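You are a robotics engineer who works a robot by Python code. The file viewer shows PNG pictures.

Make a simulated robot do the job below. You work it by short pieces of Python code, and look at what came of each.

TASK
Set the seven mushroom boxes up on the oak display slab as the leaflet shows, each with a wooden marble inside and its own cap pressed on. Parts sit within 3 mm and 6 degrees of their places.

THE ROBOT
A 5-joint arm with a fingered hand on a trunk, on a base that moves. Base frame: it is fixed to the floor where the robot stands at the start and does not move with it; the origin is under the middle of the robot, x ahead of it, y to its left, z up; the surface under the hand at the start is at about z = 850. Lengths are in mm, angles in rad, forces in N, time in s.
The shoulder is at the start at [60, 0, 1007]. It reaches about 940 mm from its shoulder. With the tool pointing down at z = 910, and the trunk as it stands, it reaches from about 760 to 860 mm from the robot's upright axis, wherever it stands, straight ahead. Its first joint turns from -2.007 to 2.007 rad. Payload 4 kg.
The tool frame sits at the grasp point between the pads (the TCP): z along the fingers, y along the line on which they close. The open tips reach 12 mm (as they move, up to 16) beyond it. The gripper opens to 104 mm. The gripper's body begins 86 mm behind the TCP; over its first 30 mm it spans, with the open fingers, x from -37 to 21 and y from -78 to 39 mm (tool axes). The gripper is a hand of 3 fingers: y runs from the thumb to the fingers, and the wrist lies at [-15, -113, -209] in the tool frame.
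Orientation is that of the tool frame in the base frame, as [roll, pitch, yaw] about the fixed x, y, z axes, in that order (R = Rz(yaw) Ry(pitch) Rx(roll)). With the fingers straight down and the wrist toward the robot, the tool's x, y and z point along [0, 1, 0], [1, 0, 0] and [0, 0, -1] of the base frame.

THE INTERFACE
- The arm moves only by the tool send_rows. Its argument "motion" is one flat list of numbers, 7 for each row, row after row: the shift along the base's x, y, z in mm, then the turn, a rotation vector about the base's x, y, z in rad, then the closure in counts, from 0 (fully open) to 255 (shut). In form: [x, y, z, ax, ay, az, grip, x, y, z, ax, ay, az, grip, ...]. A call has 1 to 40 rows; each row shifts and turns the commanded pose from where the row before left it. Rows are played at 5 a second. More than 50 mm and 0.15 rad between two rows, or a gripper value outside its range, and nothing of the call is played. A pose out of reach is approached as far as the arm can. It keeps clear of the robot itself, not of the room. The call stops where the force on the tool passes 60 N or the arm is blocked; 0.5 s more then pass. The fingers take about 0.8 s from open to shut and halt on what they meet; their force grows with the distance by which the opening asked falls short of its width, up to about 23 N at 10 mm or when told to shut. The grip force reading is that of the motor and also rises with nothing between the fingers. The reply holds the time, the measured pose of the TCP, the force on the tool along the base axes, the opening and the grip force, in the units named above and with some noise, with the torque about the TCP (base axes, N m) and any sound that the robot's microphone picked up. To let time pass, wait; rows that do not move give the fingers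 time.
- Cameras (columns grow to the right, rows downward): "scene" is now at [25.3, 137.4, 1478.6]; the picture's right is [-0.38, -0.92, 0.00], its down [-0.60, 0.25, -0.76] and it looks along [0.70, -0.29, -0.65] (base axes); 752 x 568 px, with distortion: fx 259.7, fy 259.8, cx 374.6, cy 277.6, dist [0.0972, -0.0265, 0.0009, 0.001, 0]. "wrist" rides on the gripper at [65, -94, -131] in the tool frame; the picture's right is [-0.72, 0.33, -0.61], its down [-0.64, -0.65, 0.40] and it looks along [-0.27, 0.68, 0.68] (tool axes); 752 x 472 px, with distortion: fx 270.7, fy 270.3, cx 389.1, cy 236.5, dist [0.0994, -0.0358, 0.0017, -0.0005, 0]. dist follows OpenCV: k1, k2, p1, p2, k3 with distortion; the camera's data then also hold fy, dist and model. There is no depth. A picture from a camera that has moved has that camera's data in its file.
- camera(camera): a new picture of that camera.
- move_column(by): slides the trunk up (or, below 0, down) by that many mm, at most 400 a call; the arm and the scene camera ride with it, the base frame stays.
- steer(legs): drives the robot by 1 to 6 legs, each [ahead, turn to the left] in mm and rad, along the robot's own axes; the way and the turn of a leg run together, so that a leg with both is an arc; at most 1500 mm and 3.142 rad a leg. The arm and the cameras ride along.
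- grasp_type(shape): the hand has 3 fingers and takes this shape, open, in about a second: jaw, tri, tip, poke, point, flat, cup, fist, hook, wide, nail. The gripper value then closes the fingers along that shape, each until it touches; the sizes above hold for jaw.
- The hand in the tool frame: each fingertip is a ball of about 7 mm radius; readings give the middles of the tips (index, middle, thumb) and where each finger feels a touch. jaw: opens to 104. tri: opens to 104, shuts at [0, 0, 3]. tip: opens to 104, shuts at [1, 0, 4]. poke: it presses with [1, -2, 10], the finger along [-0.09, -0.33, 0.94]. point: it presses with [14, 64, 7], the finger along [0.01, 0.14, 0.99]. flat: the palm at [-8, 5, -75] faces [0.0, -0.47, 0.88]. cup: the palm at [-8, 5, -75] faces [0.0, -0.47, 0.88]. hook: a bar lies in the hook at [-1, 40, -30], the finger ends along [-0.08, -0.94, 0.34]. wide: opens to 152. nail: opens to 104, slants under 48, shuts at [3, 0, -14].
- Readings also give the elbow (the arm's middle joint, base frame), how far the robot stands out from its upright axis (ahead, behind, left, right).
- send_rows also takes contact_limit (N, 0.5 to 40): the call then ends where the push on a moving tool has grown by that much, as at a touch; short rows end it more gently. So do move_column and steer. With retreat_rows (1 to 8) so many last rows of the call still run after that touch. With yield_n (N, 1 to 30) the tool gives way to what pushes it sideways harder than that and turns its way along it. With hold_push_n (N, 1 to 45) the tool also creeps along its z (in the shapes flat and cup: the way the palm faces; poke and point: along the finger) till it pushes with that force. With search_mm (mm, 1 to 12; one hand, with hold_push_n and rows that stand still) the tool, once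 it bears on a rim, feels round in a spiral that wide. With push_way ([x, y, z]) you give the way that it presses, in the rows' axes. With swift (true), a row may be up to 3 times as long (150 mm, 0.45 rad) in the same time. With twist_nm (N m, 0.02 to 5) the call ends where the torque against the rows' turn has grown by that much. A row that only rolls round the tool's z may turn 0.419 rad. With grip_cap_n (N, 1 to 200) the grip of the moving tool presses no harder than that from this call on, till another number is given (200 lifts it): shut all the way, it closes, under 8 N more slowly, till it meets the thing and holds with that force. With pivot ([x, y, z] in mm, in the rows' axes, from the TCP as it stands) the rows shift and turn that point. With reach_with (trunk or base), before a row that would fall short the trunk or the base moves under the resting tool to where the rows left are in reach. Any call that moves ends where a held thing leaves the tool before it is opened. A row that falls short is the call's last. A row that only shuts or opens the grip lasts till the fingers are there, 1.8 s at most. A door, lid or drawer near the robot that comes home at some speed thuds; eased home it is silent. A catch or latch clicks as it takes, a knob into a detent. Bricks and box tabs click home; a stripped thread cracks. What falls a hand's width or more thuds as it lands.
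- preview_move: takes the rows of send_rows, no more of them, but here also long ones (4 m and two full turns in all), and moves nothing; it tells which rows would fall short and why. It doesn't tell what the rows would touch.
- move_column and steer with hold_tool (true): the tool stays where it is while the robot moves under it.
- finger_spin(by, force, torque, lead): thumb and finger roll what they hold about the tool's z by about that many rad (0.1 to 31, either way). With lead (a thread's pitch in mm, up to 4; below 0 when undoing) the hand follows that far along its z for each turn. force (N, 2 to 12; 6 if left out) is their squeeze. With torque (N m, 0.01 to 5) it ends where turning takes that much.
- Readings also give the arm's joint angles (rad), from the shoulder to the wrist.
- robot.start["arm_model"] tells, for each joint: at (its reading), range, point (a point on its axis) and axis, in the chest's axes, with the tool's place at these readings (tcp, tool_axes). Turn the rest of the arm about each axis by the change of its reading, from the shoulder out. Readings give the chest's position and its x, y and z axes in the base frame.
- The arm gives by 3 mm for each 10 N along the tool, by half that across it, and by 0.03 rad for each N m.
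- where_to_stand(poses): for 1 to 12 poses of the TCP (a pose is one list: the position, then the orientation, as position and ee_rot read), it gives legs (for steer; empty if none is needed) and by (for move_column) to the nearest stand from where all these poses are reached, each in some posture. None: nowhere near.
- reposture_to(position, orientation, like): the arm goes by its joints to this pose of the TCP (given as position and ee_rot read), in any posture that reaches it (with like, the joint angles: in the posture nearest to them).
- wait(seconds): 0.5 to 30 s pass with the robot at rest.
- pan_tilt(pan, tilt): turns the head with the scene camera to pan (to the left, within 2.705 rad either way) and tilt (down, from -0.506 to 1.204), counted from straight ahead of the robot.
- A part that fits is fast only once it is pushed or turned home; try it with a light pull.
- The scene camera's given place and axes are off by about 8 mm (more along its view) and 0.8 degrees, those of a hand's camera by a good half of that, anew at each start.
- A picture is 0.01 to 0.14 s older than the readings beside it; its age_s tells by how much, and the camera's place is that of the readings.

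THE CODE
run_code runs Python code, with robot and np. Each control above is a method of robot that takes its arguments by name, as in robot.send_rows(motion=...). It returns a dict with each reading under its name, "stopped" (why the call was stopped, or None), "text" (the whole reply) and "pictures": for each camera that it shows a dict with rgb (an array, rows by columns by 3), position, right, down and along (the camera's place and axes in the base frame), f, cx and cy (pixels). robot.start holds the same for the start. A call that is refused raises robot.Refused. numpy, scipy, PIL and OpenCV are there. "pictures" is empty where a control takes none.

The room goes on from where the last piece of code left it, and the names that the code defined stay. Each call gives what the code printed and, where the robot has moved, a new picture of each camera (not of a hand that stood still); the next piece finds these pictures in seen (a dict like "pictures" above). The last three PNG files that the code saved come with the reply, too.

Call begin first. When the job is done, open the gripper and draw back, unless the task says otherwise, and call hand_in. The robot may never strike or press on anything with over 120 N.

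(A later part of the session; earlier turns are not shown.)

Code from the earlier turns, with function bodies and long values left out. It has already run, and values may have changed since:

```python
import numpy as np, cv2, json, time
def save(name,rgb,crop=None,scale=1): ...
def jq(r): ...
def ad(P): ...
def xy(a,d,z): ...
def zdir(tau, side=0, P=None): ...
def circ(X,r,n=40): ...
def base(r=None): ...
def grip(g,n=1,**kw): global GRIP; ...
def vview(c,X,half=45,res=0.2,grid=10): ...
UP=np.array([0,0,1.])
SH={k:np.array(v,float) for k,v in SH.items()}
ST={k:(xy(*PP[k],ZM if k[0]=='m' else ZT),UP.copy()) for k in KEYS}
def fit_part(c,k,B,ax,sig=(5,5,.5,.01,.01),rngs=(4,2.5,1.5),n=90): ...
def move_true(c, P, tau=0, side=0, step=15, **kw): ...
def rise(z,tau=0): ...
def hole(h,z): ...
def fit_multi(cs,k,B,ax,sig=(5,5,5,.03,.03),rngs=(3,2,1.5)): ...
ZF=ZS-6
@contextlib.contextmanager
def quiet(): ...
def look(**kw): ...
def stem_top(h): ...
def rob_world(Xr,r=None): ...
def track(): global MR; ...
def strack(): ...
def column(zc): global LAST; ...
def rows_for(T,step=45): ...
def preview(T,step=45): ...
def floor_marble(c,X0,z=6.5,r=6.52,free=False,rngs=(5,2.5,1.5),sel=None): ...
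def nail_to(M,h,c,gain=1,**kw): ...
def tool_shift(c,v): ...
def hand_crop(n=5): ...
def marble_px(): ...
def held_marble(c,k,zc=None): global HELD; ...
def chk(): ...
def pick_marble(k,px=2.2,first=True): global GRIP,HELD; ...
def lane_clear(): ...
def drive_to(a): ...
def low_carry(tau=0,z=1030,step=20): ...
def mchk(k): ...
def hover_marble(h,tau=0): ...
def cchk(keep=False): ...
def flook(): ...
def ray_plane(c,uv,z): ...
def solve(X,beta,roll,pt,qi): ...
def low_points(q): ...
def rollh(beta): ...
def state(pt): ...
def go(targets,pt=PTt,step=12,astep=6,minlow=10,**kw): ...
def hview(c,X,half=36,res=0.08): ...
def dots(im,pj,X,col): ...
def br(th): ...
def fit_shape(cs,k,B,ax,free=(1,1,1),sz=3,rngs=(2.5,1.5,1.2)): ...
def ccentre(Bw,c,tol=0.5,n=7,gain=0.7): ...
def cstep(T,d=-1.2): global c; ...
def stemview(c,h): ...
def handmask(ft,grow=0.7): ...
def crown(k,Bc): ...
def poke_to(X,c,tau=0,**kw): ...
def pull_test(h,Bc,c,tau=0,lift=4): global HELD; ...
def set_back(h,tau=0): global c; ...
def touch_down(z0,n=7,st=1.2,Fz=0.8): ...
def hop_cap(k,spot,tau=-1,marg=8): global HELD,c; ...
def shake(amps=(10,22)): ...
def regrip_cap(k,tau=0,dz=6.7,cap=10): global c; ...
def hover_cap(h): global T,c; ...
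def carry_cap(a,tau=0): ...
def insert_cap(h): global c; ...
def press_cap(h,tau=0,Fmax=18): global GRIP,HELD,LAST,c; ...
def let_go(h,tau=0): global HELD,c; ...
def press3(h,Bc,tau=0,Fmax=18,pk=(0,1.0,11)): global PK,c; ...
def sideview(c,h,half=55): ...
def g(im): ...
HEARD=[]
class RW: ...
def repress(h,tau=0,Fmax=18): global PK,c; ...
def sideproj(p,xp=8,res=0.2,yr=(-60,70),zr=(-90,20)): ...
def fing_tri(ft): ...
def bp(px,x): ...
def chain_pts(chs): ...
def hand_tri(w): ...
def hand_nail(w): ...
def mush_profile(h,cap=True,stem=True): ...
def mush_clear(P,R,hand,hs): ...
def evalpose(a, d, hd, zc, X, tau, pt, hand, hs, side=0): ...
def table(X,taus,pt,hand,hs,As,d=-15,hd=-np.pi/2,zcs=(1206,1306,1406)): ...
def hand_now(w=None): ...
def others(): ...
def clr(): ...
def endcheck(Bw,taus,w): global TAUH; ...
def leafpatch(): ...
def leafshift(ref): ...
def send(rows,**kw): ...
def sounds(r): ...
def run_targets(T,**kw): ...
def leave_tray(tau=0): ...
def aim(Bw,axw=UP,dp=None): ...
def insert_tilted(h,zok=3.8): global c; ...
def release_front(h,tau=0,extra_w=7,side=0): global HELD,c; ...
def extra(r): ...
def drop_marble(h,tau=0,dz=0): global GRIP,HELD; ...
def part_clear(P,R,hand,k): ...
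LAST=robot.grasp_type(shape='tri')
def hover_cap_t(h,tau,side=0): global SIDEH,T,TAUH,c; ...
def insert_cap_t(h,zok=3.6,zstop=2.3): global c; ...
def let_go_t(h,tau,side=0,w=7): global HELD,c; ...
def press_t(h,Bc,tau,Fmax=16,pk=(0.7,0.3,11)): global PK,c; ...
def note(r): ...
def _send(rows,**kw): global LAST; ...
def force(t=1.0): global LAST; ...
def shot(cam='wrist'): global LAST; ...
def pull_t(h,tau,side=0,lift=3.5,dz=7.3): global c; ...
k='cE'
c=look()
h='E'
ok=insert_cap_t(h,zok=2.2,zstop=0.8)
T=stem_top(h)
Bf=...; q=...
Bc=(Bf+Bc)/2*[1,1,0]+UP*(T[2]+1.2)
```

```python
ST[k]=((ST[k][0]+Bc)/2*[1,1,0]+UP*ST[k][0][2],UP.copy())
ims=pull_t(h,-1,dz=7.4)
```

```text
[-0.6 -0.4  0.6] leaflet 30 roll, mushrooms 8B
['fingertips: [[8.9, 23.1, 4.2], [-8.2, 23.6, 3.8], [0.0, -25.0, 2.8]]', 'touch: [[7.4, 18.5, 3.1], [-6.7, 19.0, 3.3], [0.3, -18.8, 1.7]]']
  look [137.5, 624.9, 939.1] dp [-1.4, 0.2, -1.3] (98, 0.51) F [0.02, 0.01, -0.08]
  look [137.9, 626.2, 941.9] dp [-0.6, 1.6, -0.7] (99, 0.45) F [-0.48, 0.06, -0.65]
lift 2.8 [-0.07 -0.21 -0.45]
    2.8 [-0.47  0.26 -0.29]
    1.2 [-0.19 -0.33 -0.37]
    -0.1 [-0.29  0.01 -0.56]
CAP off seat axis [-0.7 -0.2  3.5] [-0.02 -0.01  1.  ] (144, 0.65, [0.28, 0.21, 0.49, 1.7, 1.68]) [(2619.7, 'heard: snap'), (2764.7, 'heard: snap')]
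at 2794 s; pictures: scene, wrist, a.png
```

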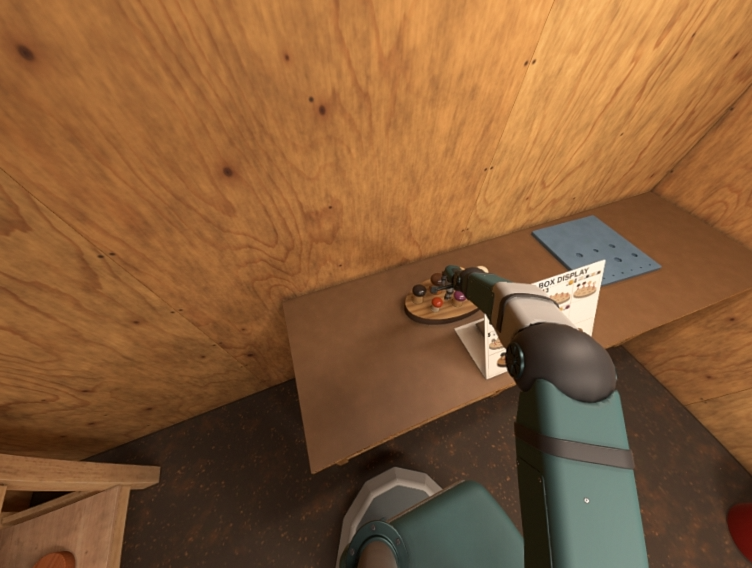

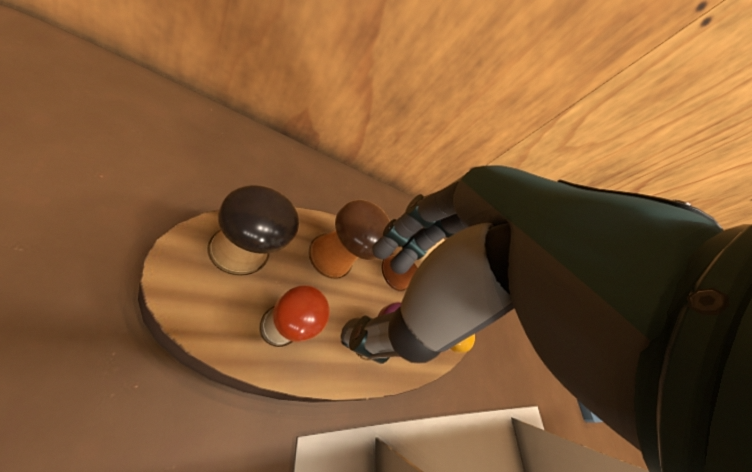

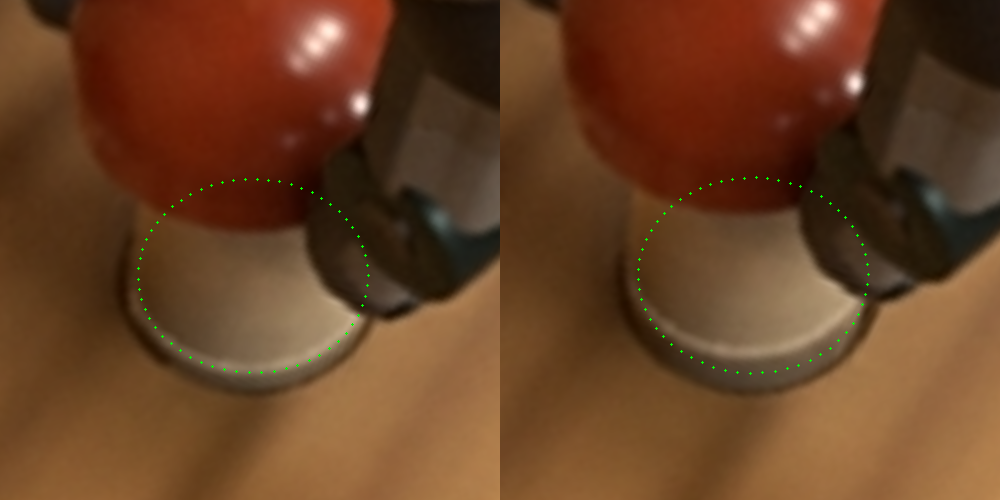

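```python
SKIPM=[]; TAUH=None
CS=[c]
with quiet():
    rise(1035,0); c=look(); CS.append(c)
    low_carry()
print(clr(),ad(np.array(LAST['position'])))
with quiet():
    drive_to(100); force(0.6); c=look(); CS.append(c)
    drive_to(230); force(0.6); c=look(); CS.append(c)
    drive_to(360); force(0.6); c=look(); CS.append(c)
print(base(),clr(),[cc['q'] for cc in CS])
```

```text
leaflet 309 wrist, mushrooms 233A [-167.83  684.3  1027.5 ]
[358.24 -14.46  -1.58] leaflet 75 cam, mushrooms 74D [(94, 0.36), (95, 0.39), (61, 0.31), (58, 0.28), (72, 0.29)]
at 2809 s; pictures: scene, wrist
```

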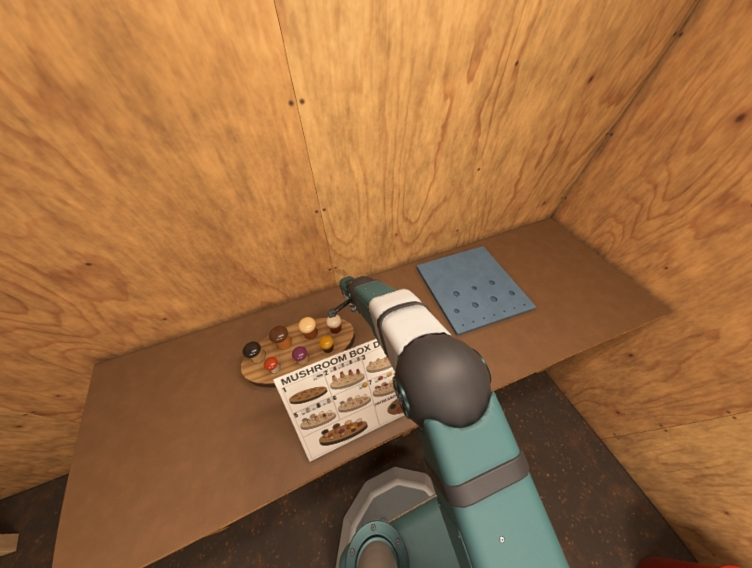

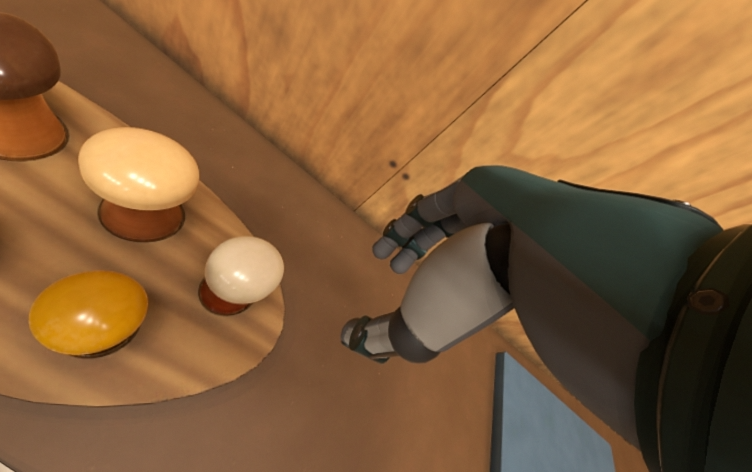

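```python
def inview(cc,X):
    d=X-cc['position']; z=d@cc['along']
    if z<50: return False
    u=d@cc['right']/z; v=d@cc['down']/z
    return abs(u)<1.15 and abs(v)<0.72
for hh in 'ABCDEFG':
    kk='c'+hh; T=hole(hh,ZF+SH['s'+hh][1])
    try:
        cs=[cc for cc in CS if inview(cc,T)]
        with quiet(): B_,ax,q=fit_multi(cs,kk,T+UP*0.7,UP,sig=(3,3,1.5,.03,.03))
        print(hh,len(cs),'off seat axis',ad(B_-T).round(1),'tilt %.1f'%np.degrees(np.arccos(min(1,ax[2]))),q)
    except Exception as e: print(hh,'err',repr(e))
save('a.png',np.hstack([cv2.resize(CS[2]['rgb'],None,fx=1.2,fy=1.2),cv2.resize(CS[3]['rgb'],None,fx=1.2,fy=1.2)]))
s=seen['scene']['rgb']
save('b.png',cv2.resize(s[295:470,225:420],None,fx=6,fy=6,interpolation=cv2.INTER_CUBIC))
```

```text
A 3 off seat axis [-0.2  0.6  1.1] tilt 0.4 (236, 0.43, [0.29, 0.1, 0.46, 1.9, 1.48])
B 4 off seat axis [-0.9  0.3  0.3] tilt 1.7 (179, 0.45, [0.19, 0.16, 0.31, 1.63, 1.26])
C 5 off seat axis [-0.5 -0.6  1.2] tilt 2.4 (209, 0.55, [0.15, 0.11, 0.18, 1.25, 1.28])
D 4 off seat axis [ 0.1 -0.1  1.2] tilt 1.8 (120, 0.55, [0.21, 0.14, 0.37, 2.38, 2.17])
E 3 off seat axis [-0.6 -0.3  4.7] tilt 1.0 (249, 0.68, [0.19, 0.18, 0.5, 2.52, 2.5])
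F 3 off seat axis [ 0.9 -0.3  2.6] tilt 0.8 (111, 0.46, [0.17, 0.17, 0.55, 2.63, 2.57])
G 4 off seat axis [-0.3 -0.3  1.4] tilt 1.0 (135, 0.67, [0.16, 0.14, 0.3, 2.8, 2.71])
at 2809 s; pictures: a.png, b.png
```

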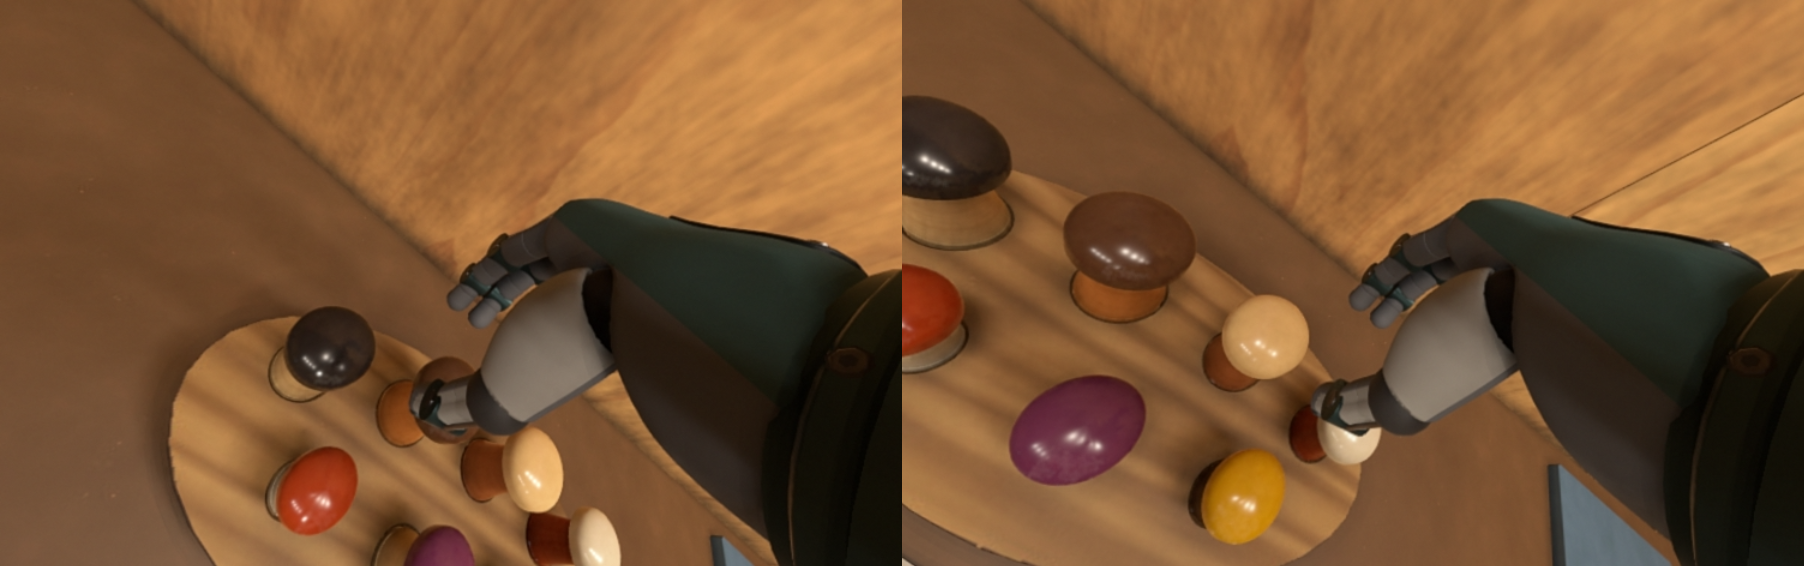

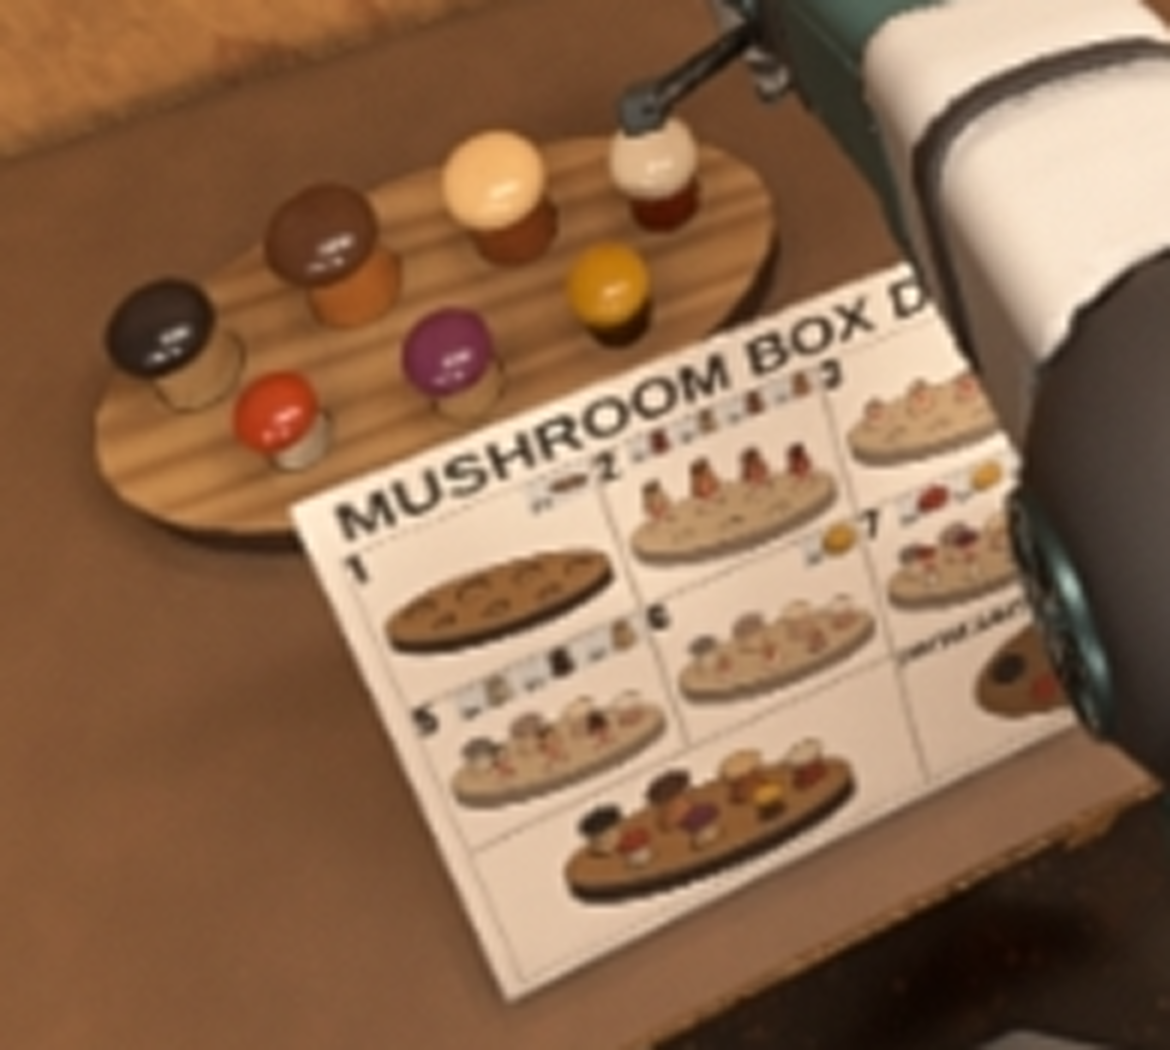

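```python
kk='cE'; T=hole('E',ZF+SH['sE'][1]); print(SH['sE'],SH[kk])
ims=[]
for cc in CS[:3]:
    im,pj,el=vview(cc,T,36,72/600); im=np.ascontiguousarray(im)
    dots(im,pj,circ(hole('E',ZF+8),SH['sE'][0],50),(0,255,0)); dots(im,pj,circ(T+UP*.7,SH[kk][0],50),(0,255,255)); ims.append(im); print(el)
save('a.png',np.hstack(ims))
```

```text
[15.05 44.07 12.39  1.9   7.79] [19.22  7.53 10.26]
65.29042321474967
68.59121995898356
73.5278631598525
at 2809 s; pictures: a.png
```

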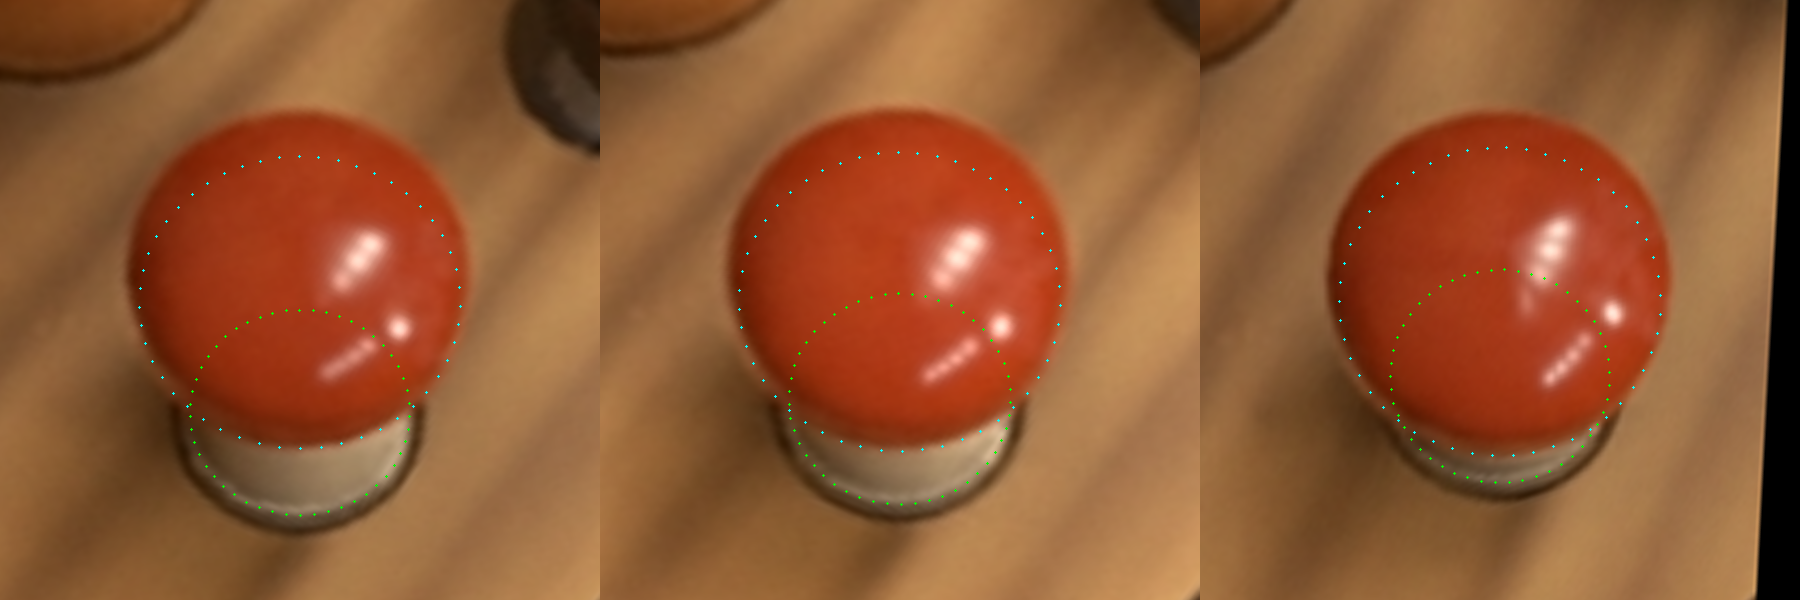

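```python
with quiet():
    drive_to(285); c=look()
    move_true(c,xy(315,632,1030),8.5,step=12); c=look()
    move_true(c,xy(305,628,1000),8.5,step=10); force(0.6); c=look()
print(clr(),c['q']); CS.append(c)
ims=[]
for hh in 'EFA':
    T=hole(hh,ZF+SH['s'+hh][1]); im,pj,el=vview(c,T-UP*10,45,90/600); im=np.ascontiguousarray(im)
    dots(im,pj,circ(hole(hh,ZF+8),SH['s'+hh][0],50),(0,255,0)); dots(im,pj,circ(T+UP*.7,SH['c'+hh][0],50),(0,255,255)); ims.append(im); print(hh,el)
save('a.png',np.hstack(ims))
T=hole('E',ZF+SH['sE'][1]); old=SH['cE'].copy()
for dR in (0,.3,.6,.9):
    SH['cE']=old+[dR,0,0]
    with quiet(): B_,ax,q=fit_multi(CS[:3]+[c],'cE',T+UP*0.7,UP,sig=(3,3,3,.03,.03))
    print(dR,ad(B_-T).round(1),q[:2])
SH['cE']=old
```

```text
leaflet 38 cam, mushrooms 27C (110, 0.43)
E 60.43427028116333
F 73.06619787418481
A 46.456929910918575
0 [0.5 0.1 1.9] (280, 0.75)
0.3 [0.6 0.5 1.2] (329, 0.58)
0.6 [0.6 0.5 0.7] (333, 0.37)
0.9 [0.6 0.6 0.3] (326, 0.56)
at 2817 s; pictures: scene, wrist, a.png
```

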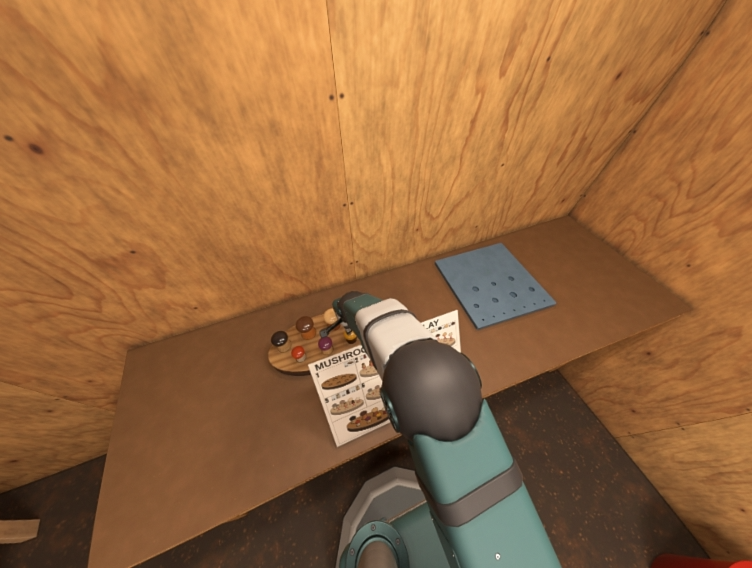

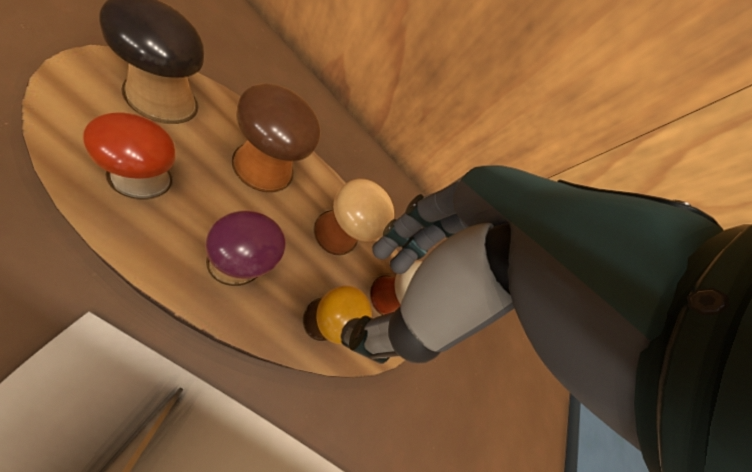

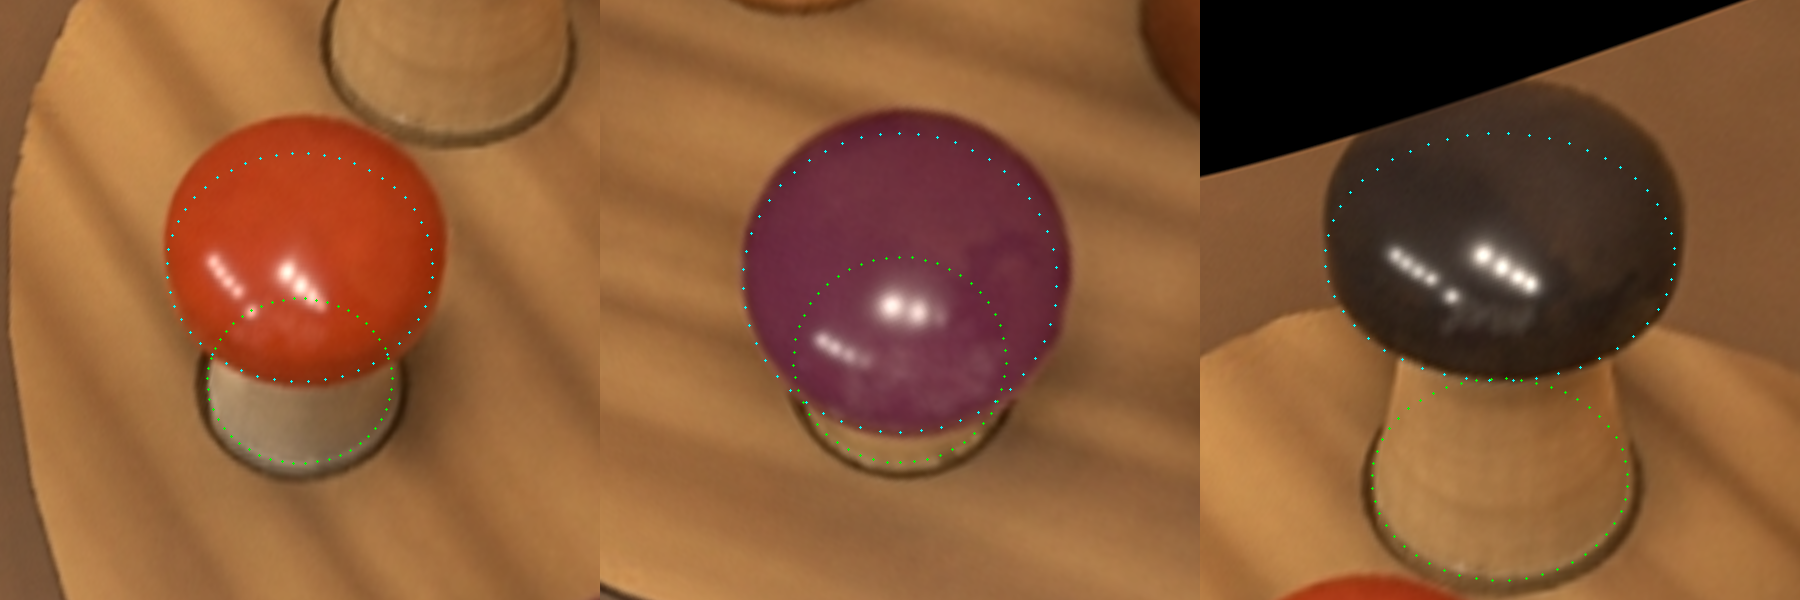

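```python
with quiet():
    rise(1035,8.5); low_carry()
print(clr())
with quiet(): drive_to(640)
with quiet():
    P=np.array(LAST['position']); P[2]=1130; run_targets([(P,zdir(0,0,P))],step=20)
grip(0,5); force(2)
print(base(),ad(np.array(LAST['position'])),LAST['opening'],clr(),HEARD)
s=robot.camera(camera='scene')['pictures']['scene']['rgb']
save('a.png',cv2.resize(s[320:540,60:360],None,fx=4,fy=4,interpolation=cv2.INTER_CUBIC))
```

```text
leaflet 79 cam, mushrooms 61D
[644.7  -13.52  -1.57] [ 701.28  687.14 1130.9 ] 98.2 leaflet 143 fing, mushrooms 353D [(2619.7, 'heard: snap'), (2764.7, 'heard: snap')]
at 2831 s; pictures: scene, wrist, a.png
```

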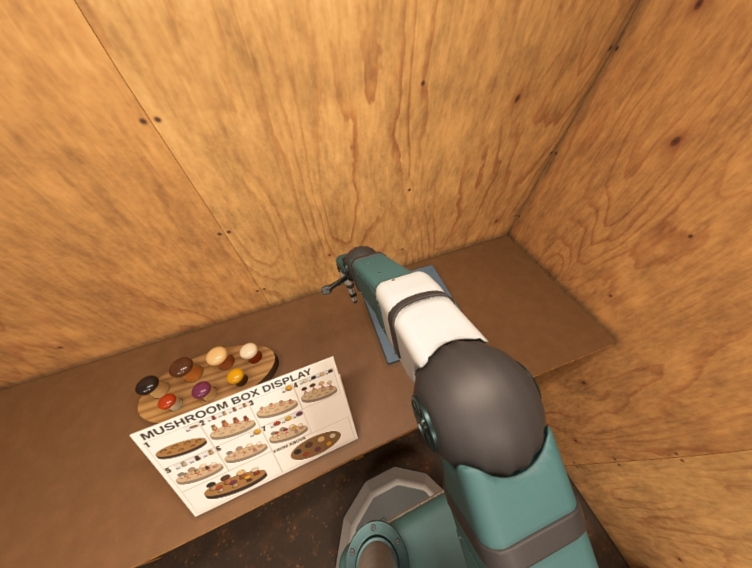

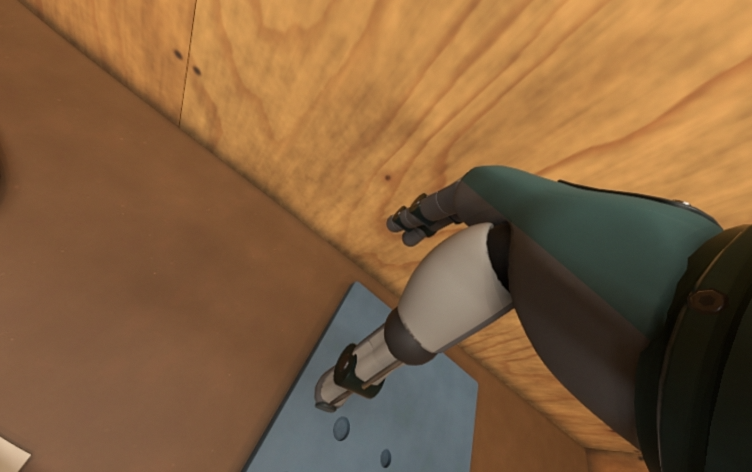

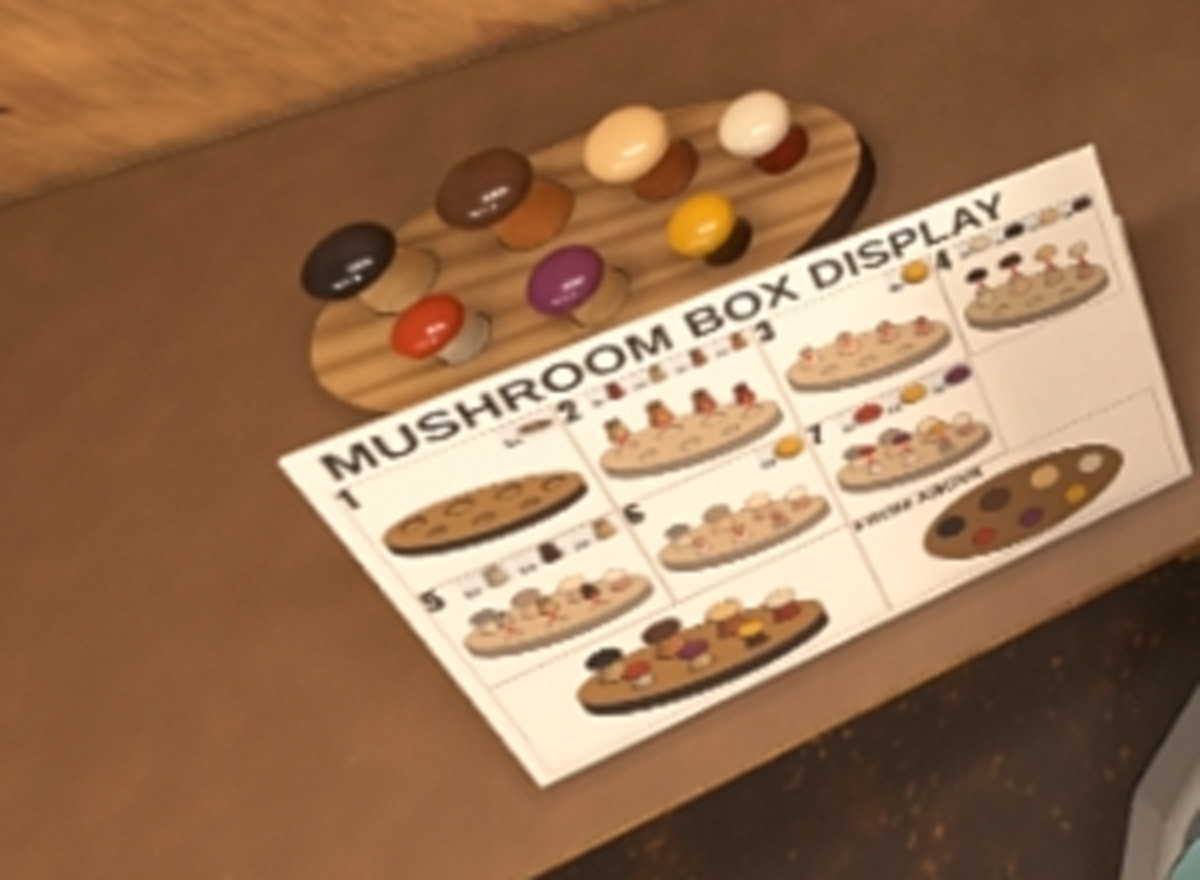

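Request:
hand_in()

```text
Handed in.
```

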